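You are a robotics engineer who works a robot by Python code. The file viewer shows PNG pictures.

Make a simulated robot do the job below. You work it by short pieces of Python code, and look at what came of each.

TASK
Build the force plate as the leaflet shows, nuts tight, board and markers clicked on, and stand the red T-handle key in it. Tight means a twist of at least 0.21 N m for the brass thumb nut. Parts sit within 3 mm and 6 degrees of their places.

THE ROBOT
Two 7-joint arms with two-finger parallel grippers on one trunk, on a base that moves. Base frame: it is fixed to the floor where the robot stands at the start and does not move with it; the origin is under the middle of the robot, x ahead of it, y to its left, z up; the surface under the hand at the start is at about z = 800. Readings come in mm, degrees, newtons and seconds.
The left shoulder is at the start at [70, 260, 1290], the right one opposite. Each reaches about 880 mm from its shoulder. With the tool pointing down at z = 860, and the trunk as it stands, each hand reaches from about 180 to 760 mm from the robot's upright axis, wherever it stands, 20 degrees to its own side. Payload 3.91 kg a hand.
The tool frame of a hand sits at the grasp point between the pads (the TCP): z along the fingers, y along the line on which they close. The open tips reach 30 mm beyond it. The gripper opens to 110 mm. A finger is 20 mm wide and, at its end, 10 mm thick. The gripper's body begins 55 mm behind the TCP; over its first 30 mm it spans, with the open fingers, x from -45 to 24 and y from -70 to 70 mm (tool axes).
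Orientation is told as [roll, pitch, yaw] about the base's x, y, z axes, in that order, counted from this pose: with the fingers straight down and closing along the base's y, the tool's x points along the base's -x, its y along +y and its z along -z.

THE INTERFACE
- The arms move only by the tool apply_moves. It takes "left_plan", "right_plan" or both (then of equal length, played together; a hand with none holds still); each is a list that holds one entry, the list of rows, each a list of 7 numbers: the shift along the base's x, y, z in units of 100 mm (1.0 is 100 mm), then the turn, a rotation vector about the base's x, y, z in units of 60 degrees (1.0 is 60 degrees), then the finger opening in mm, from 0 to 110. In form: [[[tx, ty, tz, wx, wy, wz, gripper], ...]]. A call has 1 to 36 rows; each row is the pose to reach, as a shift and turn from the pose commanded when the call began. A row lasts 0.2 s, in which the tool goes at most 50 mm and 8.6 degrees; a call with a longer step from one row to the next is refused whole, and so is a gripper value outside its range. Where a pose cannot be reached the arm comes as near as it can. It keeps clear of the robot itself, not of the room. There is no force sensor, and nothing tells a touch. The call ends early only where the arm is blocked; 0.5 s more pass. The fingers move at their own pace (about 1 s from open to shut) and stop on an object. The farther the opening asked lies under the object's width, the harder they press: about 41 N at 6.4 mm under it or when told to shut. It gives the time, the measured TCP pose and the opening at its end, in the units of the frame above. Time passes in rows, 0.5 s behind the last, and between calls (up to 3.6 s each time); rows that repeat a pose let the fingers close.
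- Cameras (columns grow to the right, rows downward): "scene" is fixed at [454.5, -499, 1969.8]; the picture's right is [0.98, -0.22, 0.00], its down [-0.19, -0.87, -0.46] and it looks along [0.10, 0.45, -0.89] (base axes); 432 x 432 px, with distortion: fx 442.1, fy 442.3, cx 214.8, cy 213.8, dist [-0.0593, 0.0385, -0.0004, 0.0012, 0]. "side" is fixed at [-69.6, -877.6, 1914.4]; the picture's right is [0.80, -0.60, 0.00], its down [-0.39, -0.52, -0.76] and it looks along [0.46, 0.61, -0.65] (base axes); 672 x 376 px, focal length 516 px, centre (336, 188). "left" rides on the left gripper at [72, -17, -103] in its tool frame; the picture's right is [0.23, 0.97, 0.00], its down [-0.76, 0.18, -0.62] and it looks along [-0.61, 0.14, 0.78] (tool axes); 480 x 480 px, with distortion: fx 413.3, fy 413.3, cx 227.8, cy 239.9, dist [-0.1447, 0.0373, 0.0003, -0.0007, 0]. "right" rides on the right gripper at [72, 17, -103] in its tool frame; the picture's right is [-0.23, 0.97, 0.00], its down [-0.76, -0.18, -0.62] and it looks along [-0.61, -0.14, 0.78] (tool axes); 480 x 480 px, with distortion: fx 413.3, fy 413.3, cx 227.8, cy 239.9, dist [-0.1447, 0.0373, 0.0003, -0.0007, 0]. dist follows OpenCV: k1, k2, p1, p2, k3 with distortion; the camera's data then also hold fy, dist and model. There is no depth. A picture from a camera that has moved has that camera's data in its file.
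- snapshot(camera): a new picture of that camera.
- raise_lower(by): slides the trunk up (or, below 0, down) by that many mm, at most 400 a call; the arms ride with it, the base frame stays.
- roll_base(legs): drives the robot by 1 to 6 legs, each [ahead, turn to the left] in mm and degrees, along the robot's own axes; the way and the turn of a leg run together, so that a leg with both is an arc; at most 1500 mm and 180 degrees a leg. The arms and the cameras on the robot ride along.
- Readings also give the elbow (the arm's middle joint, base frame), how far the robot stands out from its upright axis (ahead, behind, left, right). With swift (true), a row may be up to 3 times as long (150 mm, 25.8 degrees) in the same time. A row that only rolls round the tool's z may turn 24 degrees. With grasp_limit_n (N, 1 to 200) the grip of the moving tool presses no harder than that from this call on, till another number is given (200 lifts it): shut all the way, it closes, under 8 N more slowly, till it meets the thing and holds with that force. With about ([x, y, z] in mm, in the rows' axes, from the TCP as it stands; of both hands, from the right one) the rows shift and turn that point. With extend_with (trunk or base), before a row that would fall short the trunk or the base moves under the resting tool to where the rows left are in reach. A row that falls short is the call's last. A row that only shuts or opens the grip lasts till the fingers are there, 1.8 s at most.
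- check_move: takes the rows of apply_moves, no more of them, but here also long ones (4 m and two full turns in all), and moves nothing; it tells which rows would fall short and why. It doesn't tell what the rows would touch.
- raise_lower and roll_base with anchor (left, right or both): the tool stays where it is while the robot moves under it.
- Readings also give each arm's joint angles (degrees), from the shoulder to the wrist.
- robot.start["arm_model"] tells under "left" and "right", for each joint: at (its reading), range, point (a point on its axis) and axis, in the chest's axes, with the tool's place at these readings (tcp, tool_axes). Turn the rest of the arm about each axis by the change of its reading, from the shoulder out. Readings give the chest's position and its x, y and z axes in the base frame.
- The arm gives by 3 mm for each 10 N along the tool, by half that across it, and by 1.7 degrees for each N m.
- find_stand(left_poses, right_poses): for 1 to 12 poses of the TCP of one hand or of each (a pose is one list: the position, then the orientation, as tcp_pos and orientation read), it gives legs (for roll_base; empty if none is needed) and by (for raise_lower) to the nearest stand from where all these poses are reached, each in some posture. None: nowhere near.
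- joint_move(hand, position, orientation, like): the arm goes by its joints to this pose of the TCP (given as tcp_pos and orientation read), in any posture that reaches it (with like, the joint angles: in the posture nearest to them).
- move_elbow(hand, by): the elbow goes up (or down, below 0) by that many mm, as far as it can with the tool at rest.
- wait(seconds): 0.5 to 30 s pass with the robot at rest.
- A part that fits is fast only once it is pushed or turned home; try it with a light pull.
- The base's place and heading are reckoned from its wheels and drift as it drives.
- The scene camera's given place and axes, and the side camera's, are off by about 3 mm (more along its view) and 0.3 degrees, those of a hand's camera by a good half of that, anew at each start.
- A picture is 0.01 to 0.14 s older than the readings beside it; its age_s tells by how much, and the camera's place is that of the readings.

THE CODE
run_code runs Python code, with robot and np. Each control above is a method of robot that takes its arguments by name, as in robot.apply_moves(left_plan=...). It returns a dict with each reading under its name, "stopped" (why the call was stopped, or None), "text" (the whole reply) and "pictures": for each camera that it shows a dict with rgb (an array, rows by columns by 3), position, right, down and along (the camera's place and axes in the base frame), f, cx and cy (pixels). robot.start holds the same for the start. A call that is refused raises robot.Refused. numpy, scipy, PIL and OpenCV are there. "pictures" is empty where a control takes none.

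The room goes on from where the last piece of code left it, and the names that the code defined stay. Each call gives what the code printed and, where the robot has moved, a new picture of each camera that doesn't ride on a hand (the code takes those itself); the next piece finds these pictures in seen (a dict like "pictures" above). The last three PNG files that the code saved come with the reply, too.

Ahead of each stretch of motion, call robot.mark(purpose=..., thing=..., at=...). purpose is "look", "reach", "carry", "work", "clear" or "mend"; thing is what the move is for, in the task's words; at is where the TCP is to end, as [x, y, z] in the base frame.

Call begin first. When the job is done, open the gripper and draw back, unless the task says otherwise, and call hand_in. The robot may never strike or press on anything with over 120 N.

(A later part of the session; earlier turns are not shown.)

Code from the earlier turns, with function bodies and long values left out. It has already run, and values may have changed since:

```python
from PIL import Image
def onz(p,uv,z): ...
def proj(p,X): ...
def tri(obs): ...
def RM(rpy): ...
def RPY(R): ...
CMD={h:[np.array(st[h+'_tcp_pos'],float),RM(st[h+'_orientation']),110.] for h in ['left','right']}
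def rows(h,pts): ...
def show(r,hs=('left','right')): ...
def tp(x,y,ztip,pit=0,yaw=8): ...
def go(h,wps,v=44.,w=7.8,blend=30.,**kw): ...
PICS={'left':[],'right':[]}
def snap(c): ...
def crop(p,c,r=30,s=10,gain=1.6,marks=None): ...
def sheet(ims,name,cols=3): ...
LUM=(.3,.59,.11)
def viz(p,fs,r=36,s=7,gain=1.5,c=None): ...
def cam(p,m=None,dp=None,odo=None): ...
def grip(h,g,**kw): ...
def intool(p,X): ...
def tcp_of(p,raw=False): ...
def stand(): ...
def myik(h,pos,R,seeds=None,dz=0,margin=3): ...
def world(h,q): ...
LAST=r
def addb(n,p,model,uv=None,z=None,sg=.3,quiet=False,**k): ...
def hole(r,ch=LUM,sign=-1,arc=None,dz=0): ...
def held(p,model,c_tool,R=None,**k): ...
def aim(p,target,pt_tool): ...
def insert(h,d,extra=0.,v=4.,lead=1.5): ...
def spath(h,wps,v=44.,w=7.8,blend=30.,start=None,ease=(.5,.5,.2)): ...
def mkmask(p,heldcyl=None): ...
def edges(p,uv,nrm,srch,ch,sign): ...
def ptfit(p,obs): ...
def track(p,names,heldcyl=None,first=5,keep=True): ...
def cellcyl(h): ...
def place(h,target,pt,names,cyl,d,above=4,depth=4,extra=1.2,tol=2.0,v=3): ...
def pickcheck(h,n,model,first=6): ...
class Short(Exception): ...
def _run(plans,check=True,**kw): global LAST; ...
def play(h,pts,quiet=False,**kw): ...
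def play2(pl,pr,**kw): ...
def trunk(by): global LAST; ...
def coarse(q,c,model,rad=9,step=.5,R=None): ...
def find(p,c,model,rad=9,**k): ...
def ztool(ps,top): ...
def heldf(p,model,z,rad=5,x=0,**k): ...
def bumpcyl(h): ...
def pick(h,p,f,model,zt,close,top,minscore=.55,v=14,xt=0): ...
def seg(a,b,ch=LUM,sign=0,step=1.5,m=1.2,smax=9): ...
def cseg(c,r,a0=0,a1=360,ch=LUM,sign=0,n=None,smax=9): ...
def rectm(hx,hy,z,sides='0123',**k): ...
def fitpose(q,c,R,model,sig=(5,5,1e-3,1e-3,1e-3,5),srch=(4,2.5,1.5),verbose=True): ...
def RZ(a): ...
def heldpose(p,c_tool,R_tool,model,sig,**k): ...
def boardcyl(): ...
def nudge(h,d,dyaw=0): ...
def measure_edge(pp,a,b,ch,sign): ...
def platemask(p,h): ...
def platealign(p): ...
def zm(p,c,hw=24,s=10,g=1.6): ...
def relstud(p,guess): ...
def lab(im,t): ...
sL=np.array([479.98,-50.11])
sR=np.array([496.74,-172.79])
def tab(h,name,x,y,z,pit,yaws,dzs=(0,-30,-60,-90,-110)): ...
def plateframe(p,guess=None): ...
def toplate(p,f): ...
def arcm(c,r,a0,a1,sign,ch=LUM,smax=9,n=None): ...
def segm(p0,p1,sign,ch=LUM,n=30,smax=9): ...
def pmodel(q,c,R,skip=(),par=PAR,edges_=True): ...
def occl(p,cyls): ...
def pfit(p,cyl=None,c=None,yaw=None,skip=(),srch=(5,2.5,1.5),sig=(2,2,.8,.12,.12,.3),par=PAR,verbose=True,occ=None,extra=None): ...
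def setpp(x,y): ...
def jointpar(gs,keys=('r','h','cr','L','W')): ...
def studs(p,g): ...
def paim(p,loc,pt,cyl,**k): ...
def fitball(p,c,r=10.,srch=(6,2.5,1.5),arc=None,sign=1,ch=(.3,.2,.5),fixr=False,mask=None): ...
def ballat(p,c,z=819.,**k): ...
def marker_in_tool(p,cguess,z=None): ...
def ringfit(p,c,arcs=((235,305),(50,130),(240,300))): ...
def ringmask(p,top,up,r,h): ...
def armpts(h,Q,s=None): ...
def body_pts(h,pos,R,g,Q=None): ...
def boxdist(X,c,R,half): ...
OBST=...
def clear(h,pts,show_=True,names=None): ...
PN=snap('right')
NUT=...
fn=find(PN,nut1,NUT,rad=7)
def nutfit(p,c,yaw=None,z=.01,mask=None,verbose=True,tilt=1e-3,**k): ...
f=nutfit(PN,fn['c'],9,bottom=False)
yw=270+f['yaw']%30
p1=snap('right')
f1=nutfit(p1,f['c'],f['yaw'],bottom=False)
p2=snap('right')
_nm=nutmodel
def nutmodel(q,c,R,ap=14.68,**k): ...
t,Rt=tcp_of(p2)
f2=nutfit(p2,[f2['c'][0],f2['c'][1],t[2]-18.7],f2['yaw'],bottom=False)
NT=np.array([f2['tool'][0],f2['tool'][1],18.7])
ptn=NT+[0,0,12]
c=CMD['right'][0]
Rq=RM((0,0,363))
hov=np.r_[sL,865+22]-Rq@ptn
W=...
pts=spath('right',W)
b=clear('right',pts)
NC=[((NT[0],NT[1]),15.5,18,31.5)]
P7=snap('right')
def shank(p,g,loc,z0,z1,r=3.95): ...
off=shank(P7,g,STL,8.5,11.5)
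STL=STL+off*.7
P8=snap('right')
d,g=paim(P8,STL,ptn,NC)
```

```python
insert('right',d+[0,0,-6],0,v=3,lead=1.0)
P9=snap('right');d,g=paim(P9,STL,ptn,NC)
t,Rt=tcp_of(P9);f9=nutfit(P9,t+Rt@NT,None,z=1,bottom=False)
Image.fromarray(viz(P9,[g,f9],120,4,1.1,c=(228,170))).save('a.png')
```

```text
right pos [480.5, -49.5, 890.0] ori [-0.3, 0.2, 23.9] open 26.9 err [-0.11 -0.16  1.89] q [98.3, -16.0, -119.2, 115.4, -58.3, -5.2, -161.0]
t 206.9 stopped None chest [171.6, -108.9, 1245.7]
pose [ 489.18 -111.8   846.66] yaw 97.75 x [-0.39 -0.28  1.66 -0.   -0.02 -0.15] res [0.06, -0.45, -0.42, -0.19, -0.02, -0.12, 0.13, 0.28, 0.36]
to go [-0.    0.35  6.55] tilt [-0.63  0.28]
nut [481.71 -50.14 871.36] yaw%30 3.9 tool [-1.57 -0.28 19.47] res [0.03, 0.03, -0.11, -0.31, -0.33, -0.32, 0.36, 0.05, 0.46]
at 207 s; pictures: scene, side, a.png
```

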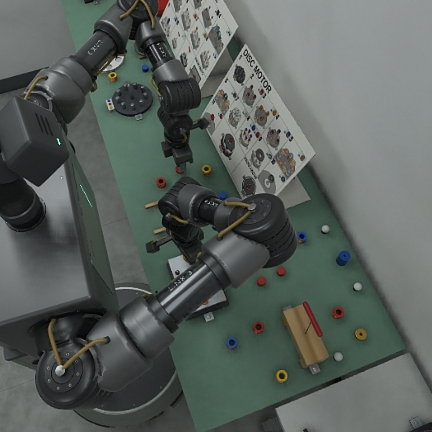

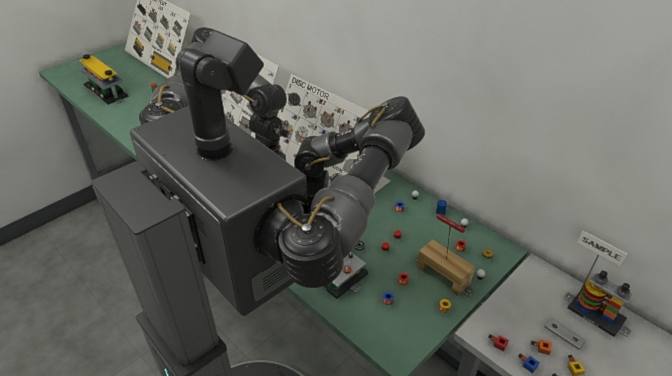

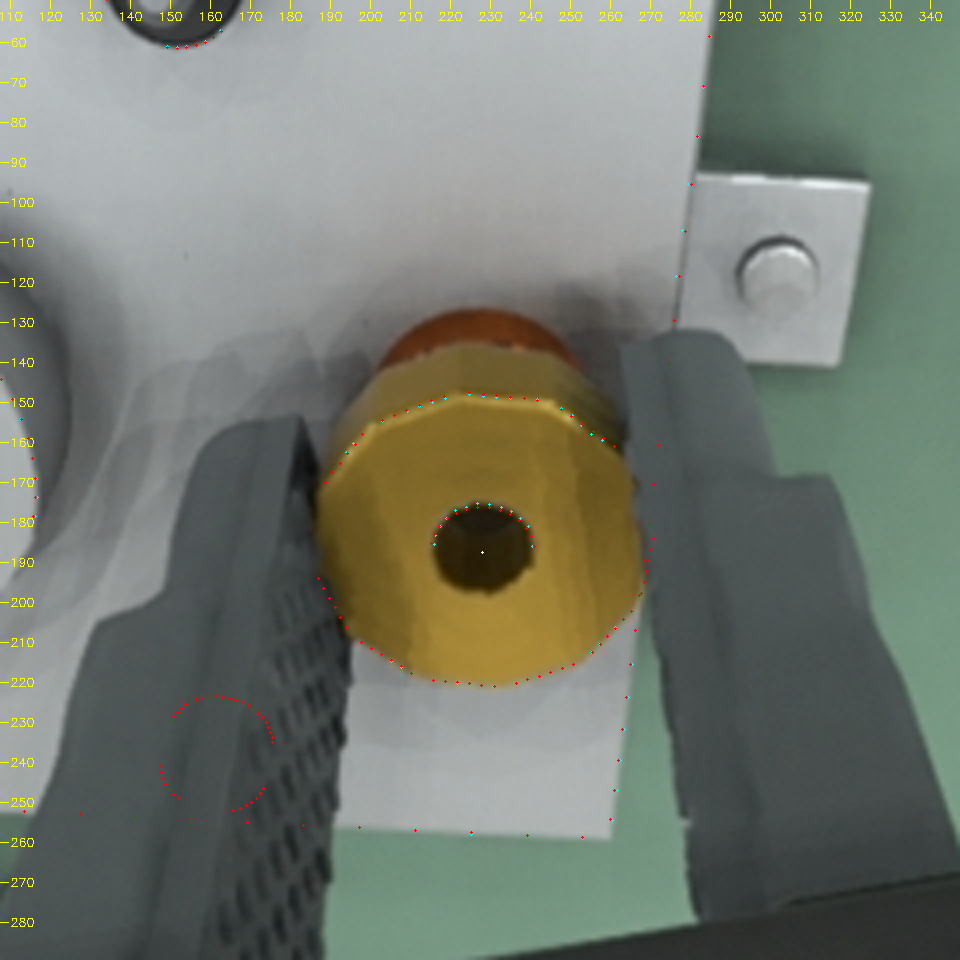

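```python
ims=[]
for p in (P7,P8,P9):
    t,Rt=tcp_of(p);f=nutfit(p,t+Rt@NT,None,z=2,bottom=False);print('  rel yaw',(f['yaw']-RPY(Rt)[2])%30,p['open'])
    ims.append(crop(p,(228,178),60,8,1.3))
sheet(ims,'a.png',3);print(LAST['text'][:400])
```

```text
nut [480.28 -51.28 900.06] yaw%30 3.1 tool [-0.87 -0.22 19.64] res [-0.08, -0.13, -0.1, 0.08, -0.07, -0.07, 0.11, 0.12, -0.01]
  rel yaw 29.826426055280653 28.1
nut [483.   -50.24 878.31] yaw%30 23.5 tool [-0.71 -0.24 19.46] res [0.01, -0.04, -0.01, -0.36, -0.26, -0.05, 0.05, 0.11, 0.07, 0.41]
  rel yaw 29.30383783664446 28.1
nut [481.78 -50.12 871.25] yaw%30 3.9 tool [-1.63 -0.29 19.58] res [0.06, 0.06, -0.09, -0.27, -0.3, -0.27, 0.41, 0.08, 0.47]
  rel yaw 9.920502869255934 26.9
clock: 206.9
left_tcp_pos: [512.6, 233.6, 900.1]
left_orientation: [0.0, 0.0, -171.7]
left_opening: 19.6
left_joint angles: [94.5, 48.4, -117.9, 131.8, -69.4, -13.7, -6.7]
left_elbow: [466.1, 443.3, 1253.0]
right_tcp_pos: [480.5, -49.5, 890.0]
right_orientation: [-0.3, 0.2, 23.9]
right_opening: 26.9
right_joint angles: [98.3, -16.0, -119.2, 115.4, -58.3, -5.2, -161.0]
right_elbow: [605.3, -199.7,
at 207 s; pictures: none, as the robot has not moved
```

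```python
sheet(ims,'c.png',3)
import os;print(os.getcwd())
```

```text
/workdir/runs/start0
at 207 s; pictures: none, as the robot has not moved
```

```python
print(len(ims),ims[0].shape,os.listdir('.')[:20])
Image.fromarray(np.hstack([crop(p,(228,178),60,5,1.3) for p in (P7,P8,P9)])).save('b.png')
```

```text
3 (960, 960, 3) ['s3.png', 'now.json', '.link', 'r.png', '.new', 'a.png', '.mark', 'c.png', 'sc.png', '.shown', 's2.png', 'lb_r.png', 's1.png', 'l.png', 'held.png', 'lb.png', 'printed.txt', 'pics', 'la_r.png', 'la.png']
at 207 s; pictures: b.png
```

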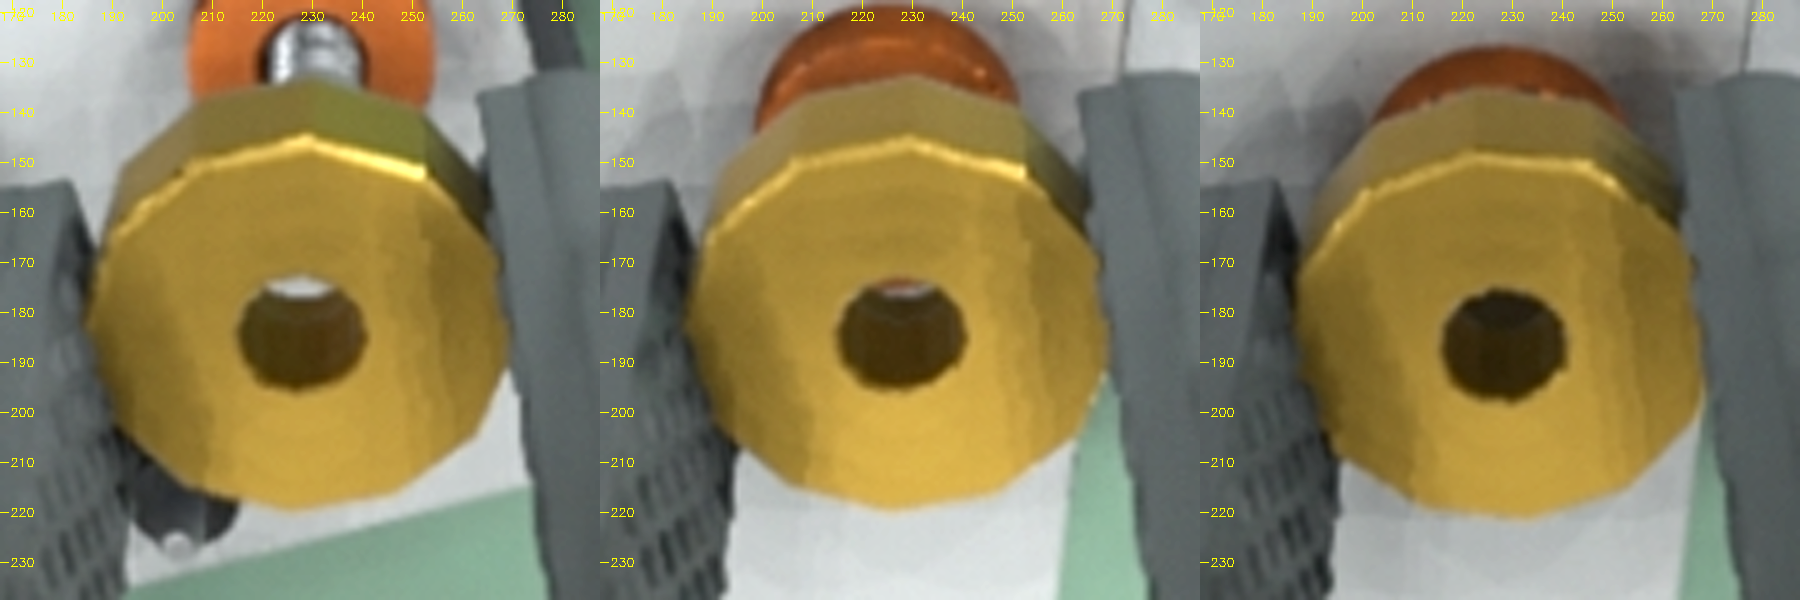

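```python
def roll(h,deg,dz=0.,g=None,step=23.,lead=None,dxy=(0,0),**kw):
    """turn about the vertical by deg (negative: clockwise from above)"""
    global LAST
    p,R,g0=CMD[h];g=g0 if g is None else g;n=int(np.ceil((abs(deg)+step*.9)/step))
    w=np.ones(n);w[0]=.55;w[-1]=.55 if n>1 else 1;u=np.cumsum(w)/w.sum()
    rw=[[dxy[0]*k/100,dxy[1]*k/100,dz*k/100,0,0,deg*k/60,g] for k in u]
    r=robot.apply_moves(**{h+'_plan':[rw]},**kw);LAST=r
    CMD[h]=[p+[dxy[0],dxy[1],dz],RZ(deg)@R,g]
    ex=[l for l in r['text'].split('\n') if not l.startswith(('clock','left_','right_','trunk travel','robot x','stands out','chest ','left joints allow','right joints allow'))]
    if ex: print('NOTE',ex)
    show(r,(h,));print('yaw lag',(r[h+'_orientation'][2]-RPY(CMD[h][1])[2]+180)%360-180);return r
p,R,g=CMD['right'];print(RPY(R))
pts=[(p+[0,0,-2.5*k/14],RZ(-325*k/14)@R,g) for k in range(1,15)]
print(robot.check_move(right_plan=[[[0,0,-2.5*k/1400,0,0,-325*k/14/60,22] for k in range(1,15)]])['text'])
robot.mark(purpose="work",thing="brass thumb nut",at=[480,-50,887])
try:
    r=roll('right',-325,-2.5,g=0,grasp_limit_n=20)
except robot.Refused as e:
    print('refused',e)
```

```text
[ 0.  0. 24.]
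every row is in reach
right pos [478.9, -49.0, 887.6] ori [-0.3, 0.2, 58.9] open 27.0 err [-1.71  0.34  1.99] q [89.8, -12.3, -110.4, 114.2, -71.7, -8.1, 161.5]
t 210.5 stopped None chest [170.2, -110.2, 1243.6]
yaw lag -0.10000000000005116
at 211 s; pictures: scene, side
```

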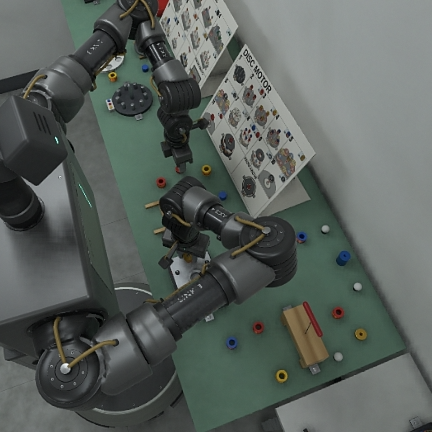

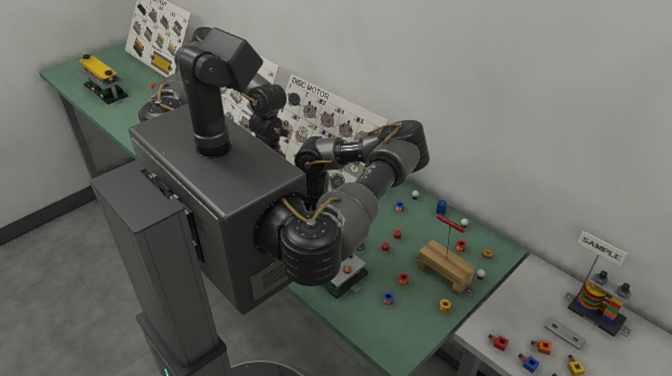

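```python
def nutstate(p,loc,ntool=None,skip=()):
    t,Rt=tcp_of(p);ntool=NT if ntool is None else np.array(ntool)
    g=pfit(p,[((ntool[0],ntool[1]),15.8,ntool[2]-1,ntool[2]+13),((0,0),11.5,ntool[2]+12,ntool[2]+26)],verbose=False,skip=skip)
    f=nutfit(p,t+Rt@ntool,None,z=2,bottom=False,verbose=False)
    # height at which the nut's centre lies on the stud's axis
    q=cam(p);A=g['c']+g['R']@np.array([loc[0],loc[1],0]);u=g['R'][:,2];zs=np.linspace(10,40,601);e=np.linalg.norm(proj(q,A+zs[:,None]*u)-f['uv'],axis=1);i=e.argmin()
    L=g['R'].T@(f['c']-g['c'])
    print('nut top over plate: on axis %.2f (miss %.1f px), by size'%(zs[i],e[i]),L,'| tool',f['tool'],'yaw-plate %.1f rel hand %.1f'%((f['yaw']-g['yaw'])%30,(f['yaw']-RPY(Rt)[2])%30),'| TCP in plate',g['R'].T@(t-g['c']),'plate yaw %.2f'%g['yaw'],'res',np.round(np.mean(np.abs(g['res'])),2))
    return g,f,zs[i]
s9=nutstate(P9,STL)
P10=snap('right');s10=nutstate(P10,STL)
Image.fromarray(viz(P10,list(s10[:2]),240,2,1.1,c=(240,240))).save('a.png')
Image.fromarray(np.hstack([crop(p,(228,178),60,6,1.3) for p in (P9,P10)])).save('b.png')
```

```text
nut top over plate: on axis 26.85 (miss 0.1 px), by size [62.12 -0.98 24.56] | tool [-1.63 -0.29 19.58] yaw-plate 26.1 rel hand 9.9 | TCP in plate [62.19  0.64 44.15] plate yaw 97.75 res 0.23
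nut top over plate: on axis 26.05 (miss 0.3 px), by size [63.04 -0.76 23.48] | tool [-1.72 -0.34 19.73] yaw-plate 0.6 rel hand 9.5 | TCP in plate [62.15  0.61 43.21] plate yaw 97.82 res 0.26
at 211 s; pictures: a.png, b.png
```

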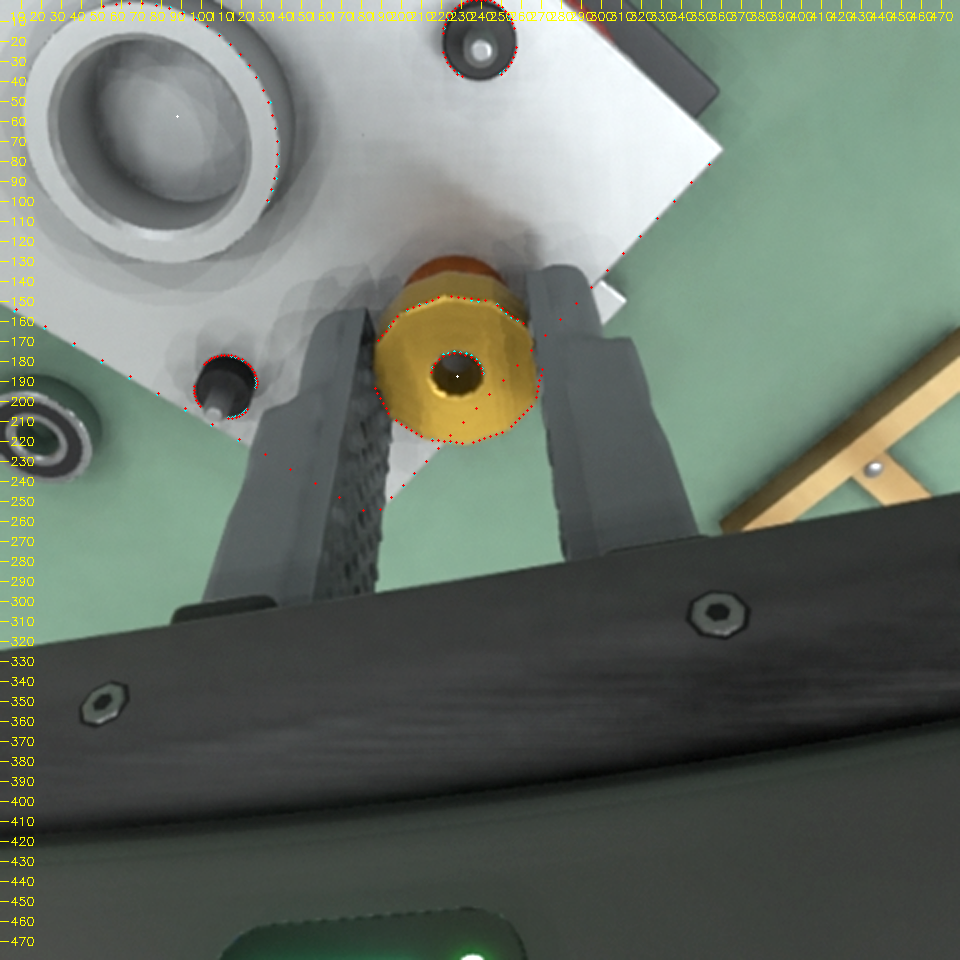

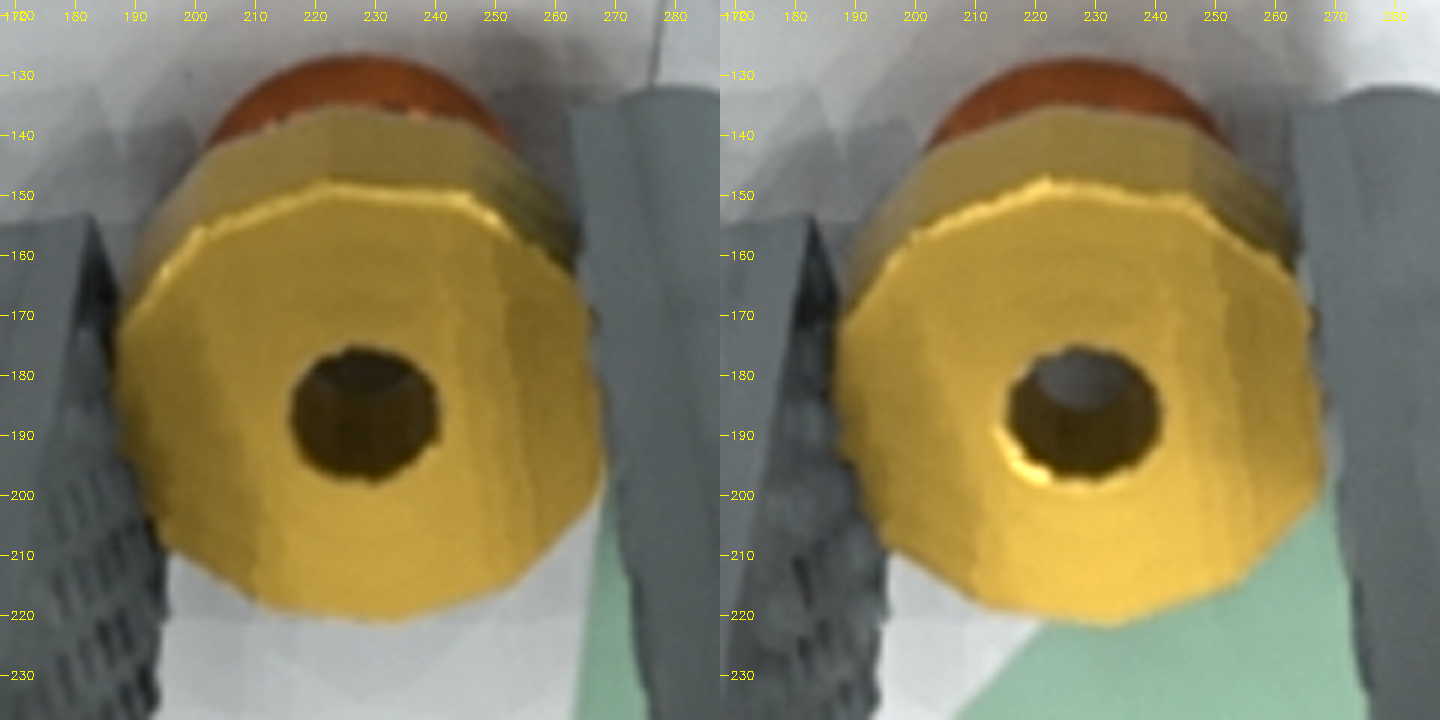

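```python
def nutmodel(q,c,R,ap=14.49,**k): return _nm(q,c,R,ap=ap,**k)
NT=np.array([-0.3,-0.2,17.6])
def prof(deg,step=23.7):
    n=int(np.ceil(abs(deg)/step+.7));w=np.ones(n);w[0]=w[-1]=.65;return np.cumsum(w)/w.sum()
def stroke(h,back,fwd,dz,op=35,limit=20,dxy=(0,0),dz0=0.):
    global LAST
    p,R,g=CMD[h];rw=[[0,0,0,0,0,0,op]]
    rw+=[[dxy[0]*k/100,dxy[1]*k/100,dz0*k/100,0,0,back*k/60,op] for k in prof(back)]
    rw+=[[dxy[0]/100,dxy[1]/100,dz0/100,0,0,back/60,0]]
    rw+=[[dxy[0]/100,dxy[1]/100,(dz0+dz*k)/100,0,0,(back-fwd*k)/60,0] for k in prof(fwd)]
    t=robot.check_move(**{h+'_plan':[rw]})['text']
    if 'every row is in reach' not in t: raise Short(t)
    r=robot.apply_moves(**{h+'_plan':[rw]},grasp_limit_n=limit);LAST=r
    CMD[h]=[p+[dxy[0],dxy[1],dz0+dz],RZ(back-fwd)@R,0]
    ex=[l for l in r['text'].split('\n') if not l.startswith(('clock','left_','right_','trunk travel','robot x','stands out','chest ','left joints allow','right joints allow'))]
    if ex: print('NOTE',ex)
    show(r,(h,));print('yaw lag %.1f'%((r[h+'_orientation'][2]-RPY(CMD[h][1])[2]+180)%360-180))
    if r['stopped'] or ex: raise Short(str(r['stopped'])+str(ex))
    return r
r=stroke('right',328,332,-1.1)
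P11=snap('right');s11=nutstate(P11,STL)
Image.fromarray(np.hstack([crop(p,(228,178),60,6,1.3) for p in (P10,P11)])).save('b.png')
```

```text
right pos [479.3, -50.5, 884.8] ori [-0.1, 0.4, 54.7] open 27.0 err [-1.31 -1.16  0.29] q [90.6, -12.7, -111.8, 114.3, -69.9, -8.1, 166.0]
t 218.8 stopped None chest [169.7, -110.5, 1244.6]
yaw lag -0.3
nut top over plate: on axis 25.05 (miss 0.0 px), by size [62.3   0.02 24.26] | tool [-1.1  -0.07 16.53] yaw-plate 10.5 rel hand 23.5 | TCP in plate [61.69  0.78 40.8 ] plate yaw 97.80 res 0.21
at 219 s; pictures: scene, side, b.png
```

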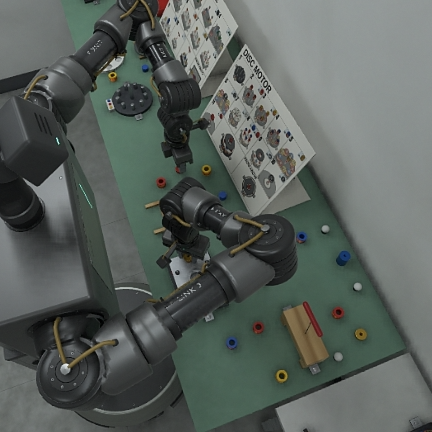

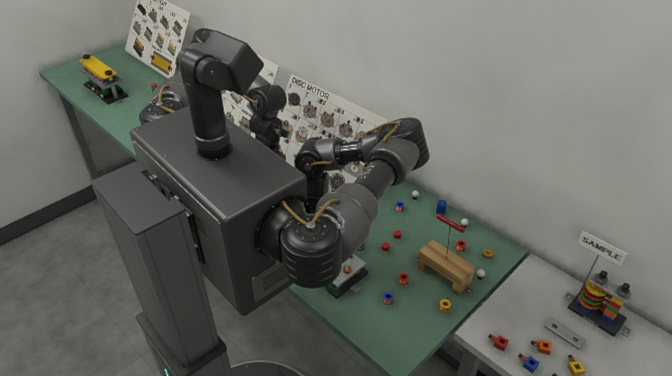

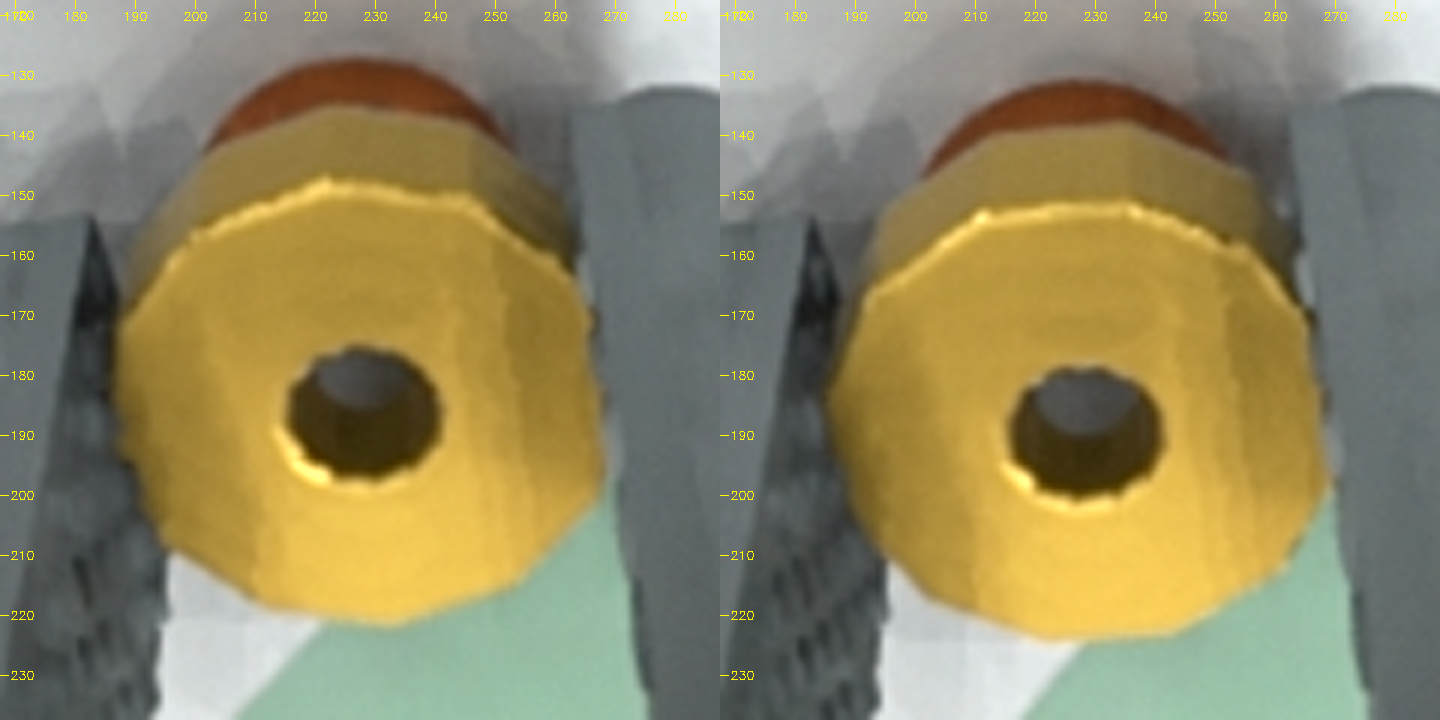

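```python
hist=[s9[2],s10[2],s11[2]];PS=[P11]
for i in range(4):
    r=stroke('right',332,332,-1.0)
    p=snap('right');s=nutstate(p,STL,[-0.5,-0.1,16.3]);PS.append(p);adv=hist[-1]-s[2];hist.append(s[2])
    lag=(r['right_orientation'][2]-RPY(CMD['right'][1])[2]+180)%360-180
    print('advance %.2f'%adv)
    if adv<0.65 or lag>0.2: break
Image.fromarray(np.hstack([crop(p,(228,178),60,4,1.3) for p in PS[-4:]])).save('b.png')
```

```text
right pos [479.3, -49.9, 883.8] ori [0.0, 0.3, 54.8] open 28.8 err [-1.31 -0.56  0.29] q [88.2, -12.1, -110.8, 113.4, -72.0, -9.4, 164.6]
t 226.8 stopped None chest [170.4, -109.8, 1250.5]
yaw lag -0.2
nut top over plate: on axis 23.85 (miss 0.0 px), by size [62.32 -0.01 23.04] | tool [-0.58 -0.06 16.24] yaw-plate 11.1 rel hand 24.0 | TCP in plate [62.06  0.37 39.28] plate yaw 97.87 res 0.23
advance 1.20
right pos [480.6, -48.7, 883.2] ori [-0.1, 0.1, 54.8] open 28.7 err [-0.01  0.64  0.69] q [88.4, -12.4, -112.0, 112.9, -70.7, -9.7, 164.3]
t 234.7 stopped None chest [171.0, -110.6, 1252.4]
yaw lag -0.2
nut top over plate: on axis 22.55 (miss 0.0 px), by size [62.35 -0.04 21.65] | tool [ 0.78 -0.05 16.77] yaw-plate 8.1 rel hand 21.0 | TCP in plate [63.05 -0.49 38.42] plate yaw 97.89 res 0.26
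advance 1.30
right pos [480.2, -50.1, 882.2] ori [-0.1, 0.3, 54.7] open 27.3 err [-0.41 -0.76  0.69] q [87.0, -11.8, -110.1, 113.2, -73.3, -10.1, 164.5]
t 243.1 stopped None chest [171.1, -109.8, 1250.8]
yaw lag -0.3
nut top over plate: on axis 21.85 (miss 0.1 px), by size [62.23  0.2  21.4 ] | tool [-1.08 -0.08 16.39] yaw-plate 24.0 rel hand 7.1 | TCP in plate [61.61  1.01 37.79] plate yaw 97.88 res 0.23
advance 0.70
right pos [480.5, -48.6, 880.6] ori [-0.1, 0.2, 54.7] open 27.6 err [-0.11  0.74  0.09] q [87.4, -12.1, -111.7, 112.7, -71.3, -10.3, 164.1]
t 251.2 stopped None chest [170.6, -108.7, 1254.6]
yaw lag -0.3
nut top over plate: on axis 21.75 (miss 0.0 px), by size [62.2   0.15 21.24] | tool [ 0.18 -0.07 15.77] yaw-plate 22.1 rel hand 5.1 | TCP in plate [62.46  0.11 37.01] plate yaw 97.81 res 0.23
advance 0.10
at 251 s; pictures: scene, side, b.png
```

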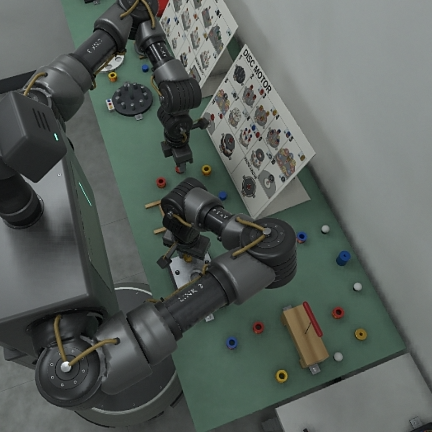

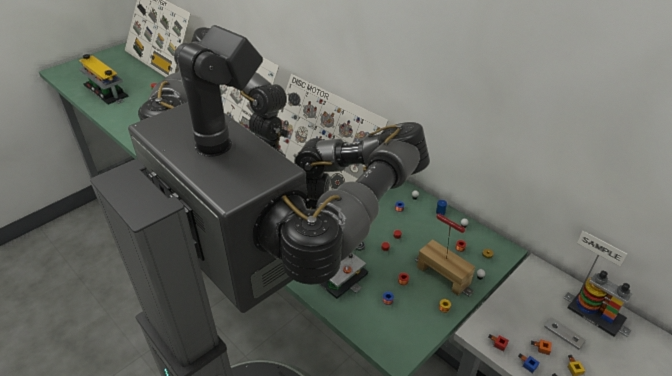

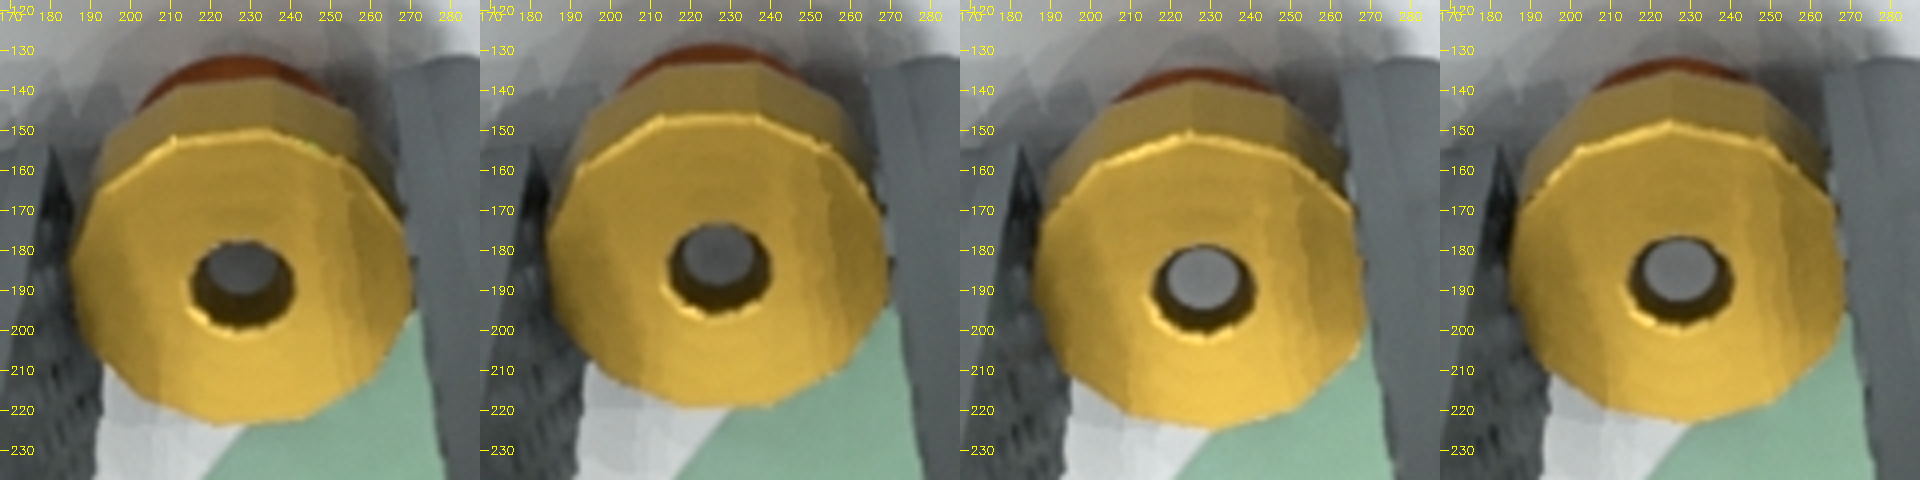

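```python
def final(h,back,fwd,op=35,dxy=(0,0),dz0=0.,n=3):
    global LAST
    p,R,g=CMD[h];rw=[[0,0,0,0,0,0,op]]
    rw+=[[dxy[0]*k/100,dxy[1]*k/100,dz0*k/100,0,0,back*k/60,op] for k in prof(back)]
    rw+=[[dxy[0]/100,dxy[1]/100,dz0/100,0,0,back/60,0]]
    rw+=[[dxy[0]/100,dxy[1]/100,dz0/100,0,0,(back-fwd*(k+1)/n)/60,0] for k in range(n)]
    r=robot.apply_moves(**{h+'_plan':[rw]},grasp_limit_n=200);LAST=r
    CMD[h]=[p+[dxy[0],dxy[1],dz0],RZ(back-fwd)@R,0];show(r,(h,));print('yaw lag %.1f'%((r[h+'_orientation'][2]-RPY(CMD[h][1])[2]+180)%360-180));return r
print(RPY(CMD['right'][1]))
r=final('right',35,14,dz0=0.5)
P12=snap('right');s12=nutstate(P12,STL,[0,-0.1,16.3])
Image.fromarray(np.hstack([crop(p,(228,178),60,6,1.3) for p in (PS[-1],P12)])).save('b.png')
```

```text
[ 0.  0. 55.]
right pos [480.3, -48.3, 880.4] ori [0.0, 0.2, 77.3] open 28.1 err [-0.31  1.04 -0.61] q [89.7, -12.9, -112.7, 113.3, -69.4, -8.8, 142.5]
t 254.6 stopped None chest [170.5, -109.4, 1248.5]
yaw lag 1.3
nut top over plate: on axis 22.00 (miss 0.0 px), by size [62.3   0.22 21.47] | tool [ 0.33 -0.09 15.5 ] yaw-plate 11.4 rel hand 2.0 | TCP in plate [62.74  0.19 36.97] plate yaw 97.71 res 0.36
at 255 s; pictures: scene, side, b.png
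```

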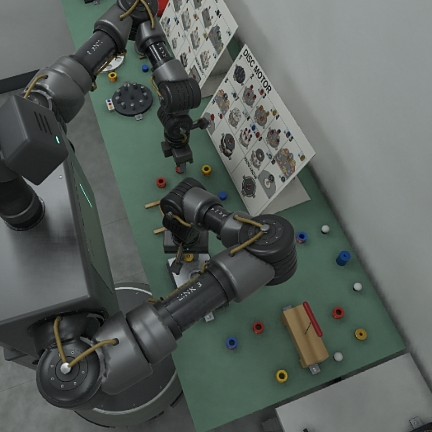

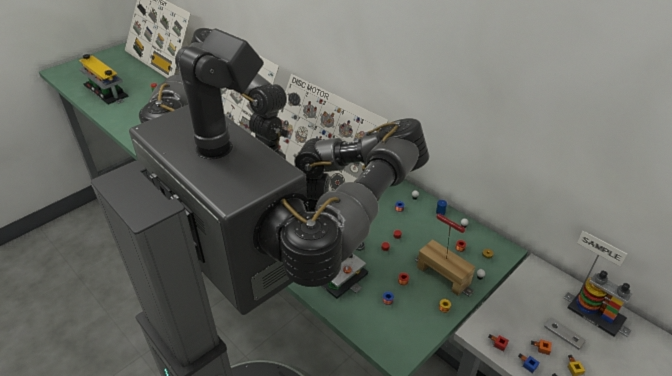

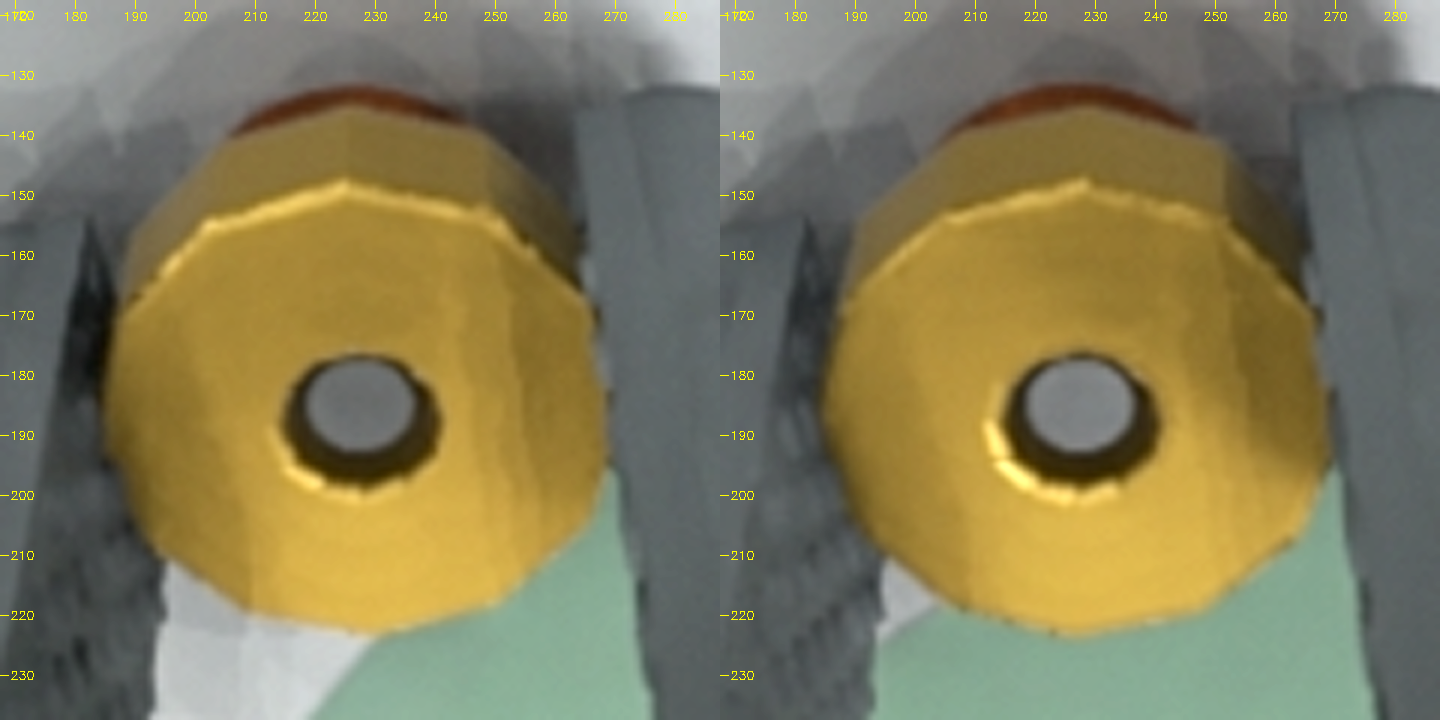

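```python
for p in (P10,PS[-2],PS[-1],P12):
    g=pfit(p,[((0,0),15.8,15,30),((0,0),11.5,28,42)],sig=(2,2,1.5,1,1,.3),verbose=False);print(np.round(g['x'],2),g['res'])
nut2=np.array([878,-340,813.])
p1r=PICS['right'][1];p0r=PICS['right'][0]
X,res=tri([(cam(p1r),(16.5,177)),(cam(p0r),(161.3,247))]);print(X,res,onz(cam(p1r),(16.5,177),812.7))
for n,uv in (('redcoil',(75,150)),): print(n,onz(cam(p1r),uv,819))
sc=seen['scene']
Image.fromarray(crop(sc,(335,320),65,7,1.4)).save('a.png')
Image.fromarray(viz(P12,g,240,2,1.1,c=(240,240))).save('b.png')
```

```text
[ 0.56  0.22  1.6  -0.25  0.21 -0.1 ] [0.03, -0.21, -0.53, -0.08, -0.02, -0.11, 0.12, 0.15, 0.59]
[ 0.02 -0.59  0.11 -0.    0.05 -0.02] [0.16, -0.24, -0.61, -0.09, -0.01, 0.01, 0.01, 0.11, 0.86]
[ 0.34 -0.61  0.07  0.04  0.2  -0.1 ] [0.12, -0.27, -0.64, -0.19, 0.02, 0.06, 0.06, 0.02, 0.65]
[ 0.44 -0.65  0.75 -0.02  0.29 -0.21] [0.04, -0.27, -0.34, -0.05, -0.03, -0.12, 0.19, 0.0, 1.41, 0.57]
[ 876.83 -340.91  814.62] [array([ 0.1, -0.2]), array([-0.1,  0.1])] [ 878.29 -342.12  812.7 ]
redcoil [ 837.1  -272.08  819.  ]
at 255 s; pictures: a.png, b.png
```

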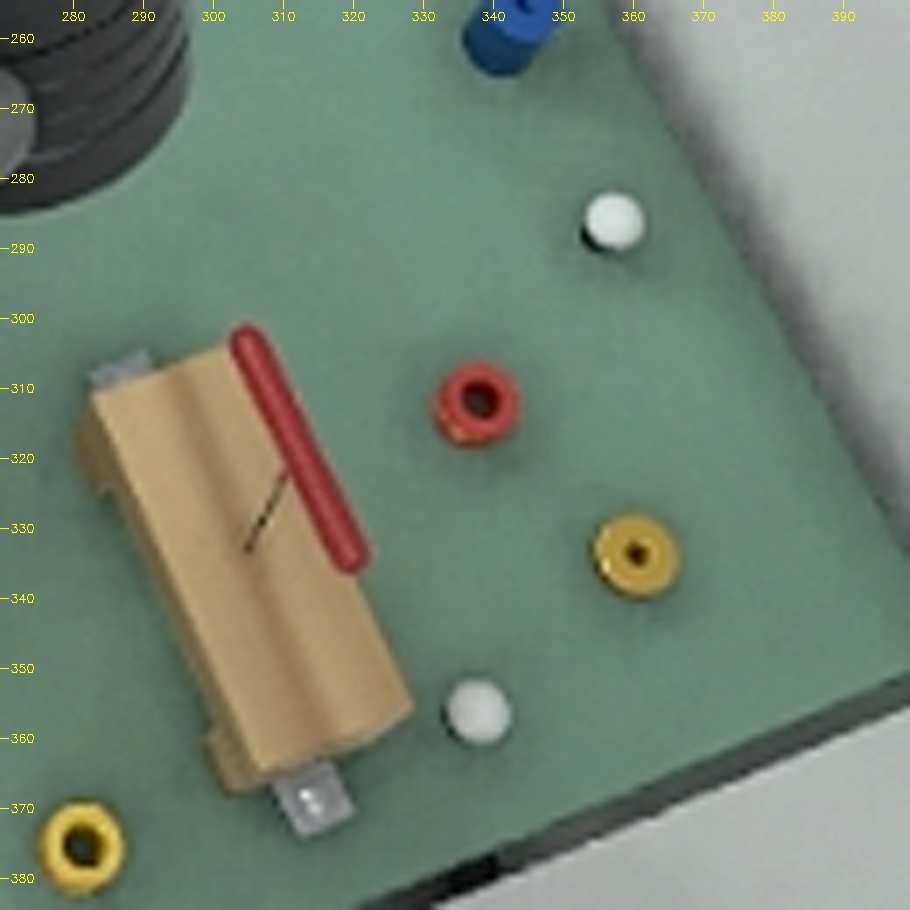

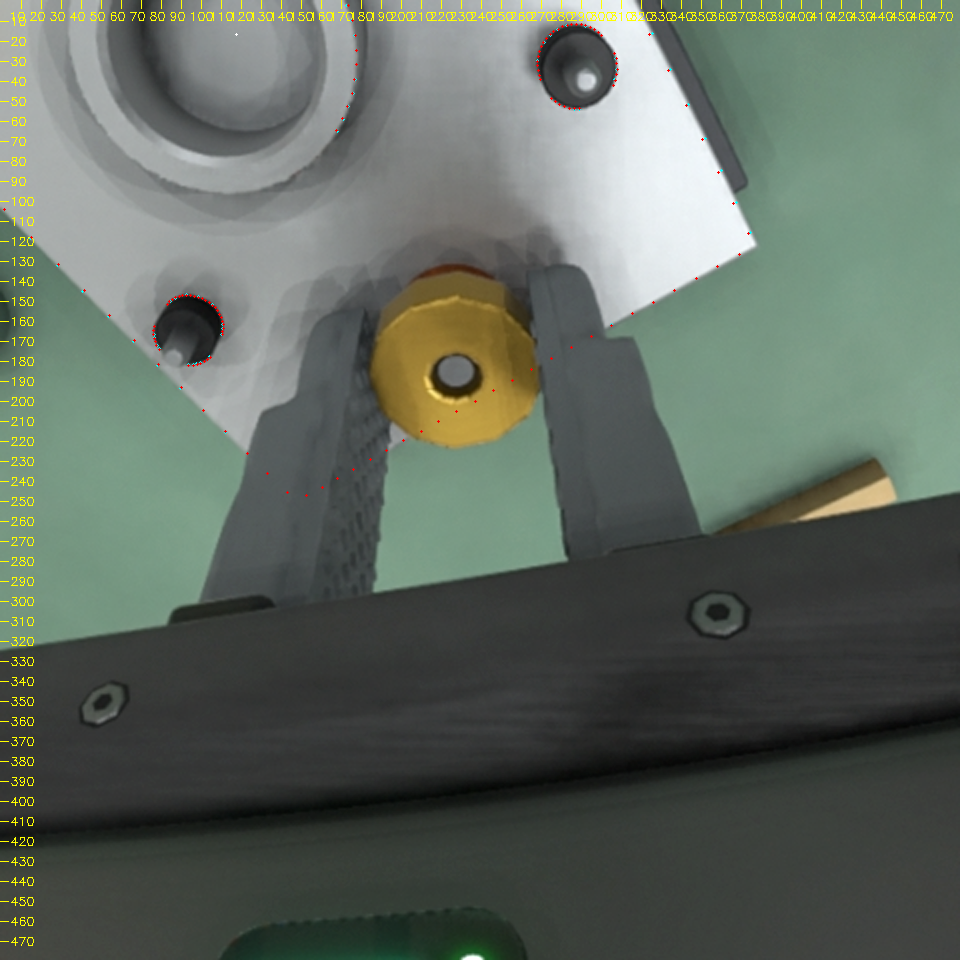

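```python
nut2=np.array([877.6,-341.5,813.])
c,Rc,g=CMD['right'];Y=lambda y,p=0:RM((0,p,y))
W=[(c+[0,0,42],Y(84),None,24),([590,-72,932],Y(150),46),([735,-110,930],Y(235),None),([835,-190,925],Y(278),None),([868,-300,910],None,None),([nut2[0],nut2[1],868],Y(278),None,20)]
pts=spath('right',W,start=(c,Rc,37),w=8.4);b=clear('right',pts)
print(robot.check_move(right_plan=[rows('right',pts)])['text'])
Q,e=myik('right',*tp(*nut2[:2],801,0,278));print(Q,e,np.round(armpts('right',Q)))
```

```text
33 rows {'key': (53, 'body', 24), 'holder': (63, 'fing', 25), 'wall': (27, 'body', 31), 'tent': (85, 'cam', 20)} end q [  91.   10. -144.   43.  -47.   37. -136.]
right hand would fall short: row 24, 25, 26, 27, 28, 29, 30, 31, 32, 33 (row 24: joint 5, 7 at its end (1 is at the shoulder); short by 4.0 mm and 72.0 degrees; another posture of the arm reaches the last pose; with extend_with the robot looks for a place from which the rows are in reach)
[ 69.  10. -22.   8. -60. -62. 144.] 0.0 [[ 257. -290. 1249.]
 [ 263. -362. 1249.]
 [ 369. -373. 1209.]
 [ 627. -384. 1141.]
 [ 846. -405. 1060.]
 [ 879. -345. 1024.]
 [ 879. -345.  969.]]
at 255 s; pictures: scene, side
```

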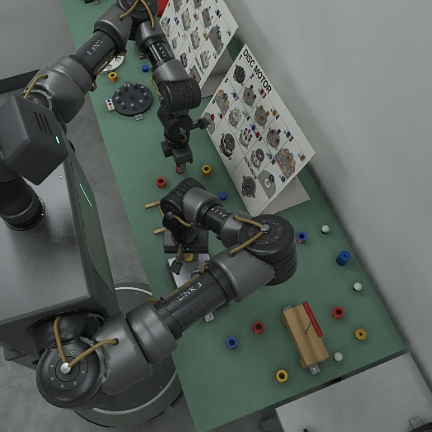

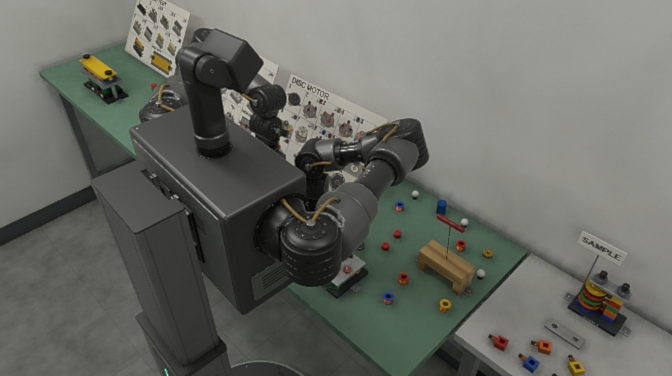

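```python
_rows0=rows
def rows(h,pts):
    rw=[list(r) for r in _rows0(h,pts)];prev=np.zeros(3)
    for r in rw:
        v=np.array(r[3:6]);n=np.linalg.norm(v)
        if n>1e-9:
            v=min([v*(1+6*k/n) for k in(-1,0,1)],key=lambda u:np.linalg.norm(u-prev))
        r[3:6]=[float(x) for x in v];prev=v
    return rw
print(np.round(np.array(rows('right',pts))[20:28],2))
print(robot.check_move(right_plan=[rows('right',pts)])['text'])
```

```text
[[ 2.59 -0.67  0.49  0.    0.    2.69 46.  ]
 [ 2.79 -0.8   0.48  0.    0.    2.82 46.  ]
 [ 2.98 -0.95  0.47  0.    0.    2.96 46.  ]
 [ 3.17 -1.1   0.46  0.    0.    3.1  46.  ]
 [ 3.35 -1.26  0.45  0.    0.    3.23 46.  ]
 [ 3.51 -1.43  0.43  0.    0.    3.37 46.  ]
 [ 3.67 -1.82  0.38  0.    0.    3.37 46.  ]
 [ 3.79 -2.23  0.33  0.    0.    3.37 46.  ]]
every row is in reach
at 255 s; pictures: scene, side
```

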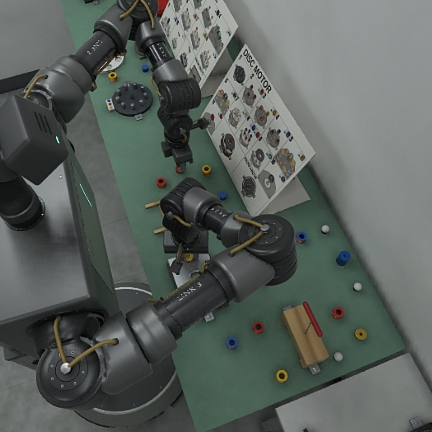

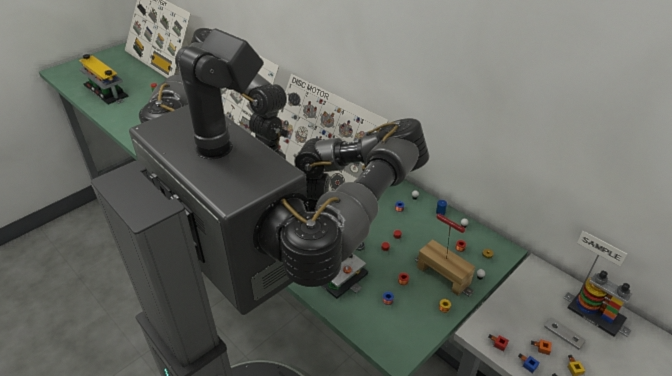

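```python
def armclear(h,pos,R,seeds):
    out=[]
    for sd in seeds:
        Q,e=myik(h,pos,R,seeds=[sd]);d={n:round(float(OBST['key'](X).min()-r)) for n,X,r in body_pts(h,pos,R,46,Q)};out.append(min(d['fore'],d['upper'],d['wrist']));print(Q,e,d)
    return min(out)
m=armclear('right',np.r_[nut2[:2],831],Y(278),[[85,15,q3,35,q5,25,-140] for q3,q5 in((-100,-84),(-115,-72),(-130,-57))])
assert m>25
robot.mark(purpose="clear",thing="brass thumb nut",at=[480,-50,922])
grip('right',37)
robot.mark(purpose="reach",thing="brass thumb nut",at=[878,-341,868])
play('right',pts)
PN2=snap('right');fn2=find(PN2,nut2,NUT,rad=8);f=nutfit(PN2,fn2['c'],None,bottom=False)
print(LAST['right_elbow'])
sheet([viz(PN2,f,240,2,1.1,c=(240,240)),viz(PN2,f,60,8,1.1)],'a.png',2)
```

```text
[  79.    4. -136.   18.  -59.   38. -153.] 0.0 {'body': 77, 'fing': 110, 'cam': 126, 'upper': 95, 'fore': 50, 'wrist': 84}
[  80.    5. -136.   21.  -58.   37. -152.] 0.0 {'body': 77, 'fing': 110, 'cam': 126, 'upper': 101, 'fore': 54, 'wrist': 84}
[  82.    7. -138.   27.  -54.   37. -146.] 0.0 {'body': 77, 'fing': 110, 'cam': 126, 'upper': 111, 'fore': 60, 'wrist': 83}
right pos [478.8, -49.3, 881.4] ori [0.0, 0.4, 75.9] open 37.0 err [-1.81  0.04  0.39] q [89.5, -12.8, -112.6, 113.5, -69.5, -9.0, 144.0]
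t 256.0 stopped None chest [170.3, -109.5, 1248.5]
right pos [876.4, -340.7, 868.0] ori [-0.3, 0.2, -81.9] open 45.8 err [-1.2  0.8  0. ] q [87.7, 10.0, -134.8, 36.4, -57.3, 33.4, -145.6]
t 263.1 stopped None chest [170.4, -108.4, 1249.1]
found [ 876.46 -342.15  813.  ] score 1.00 [(4.4, 0.0), (14.7, 0.0), (14.6, 0.0)] [(0.75, 0.75), (-0.54, 0.54), (-0.32, 0.37)] tool [-0.48  0.18 57.26]
nut [ 876.49 -342.71  813.  ] yaw%30 16.1 tool [-1.03  0.13 57.26] res [0.58, -0.13, 0.02, -0.22, 0.22, 0.14, 0.12, 0.14, 0.12, 0.05, 0.68]
[642.2, -373.8, 1213.1]
at 263 s; pictures: scene, side, a.png
```

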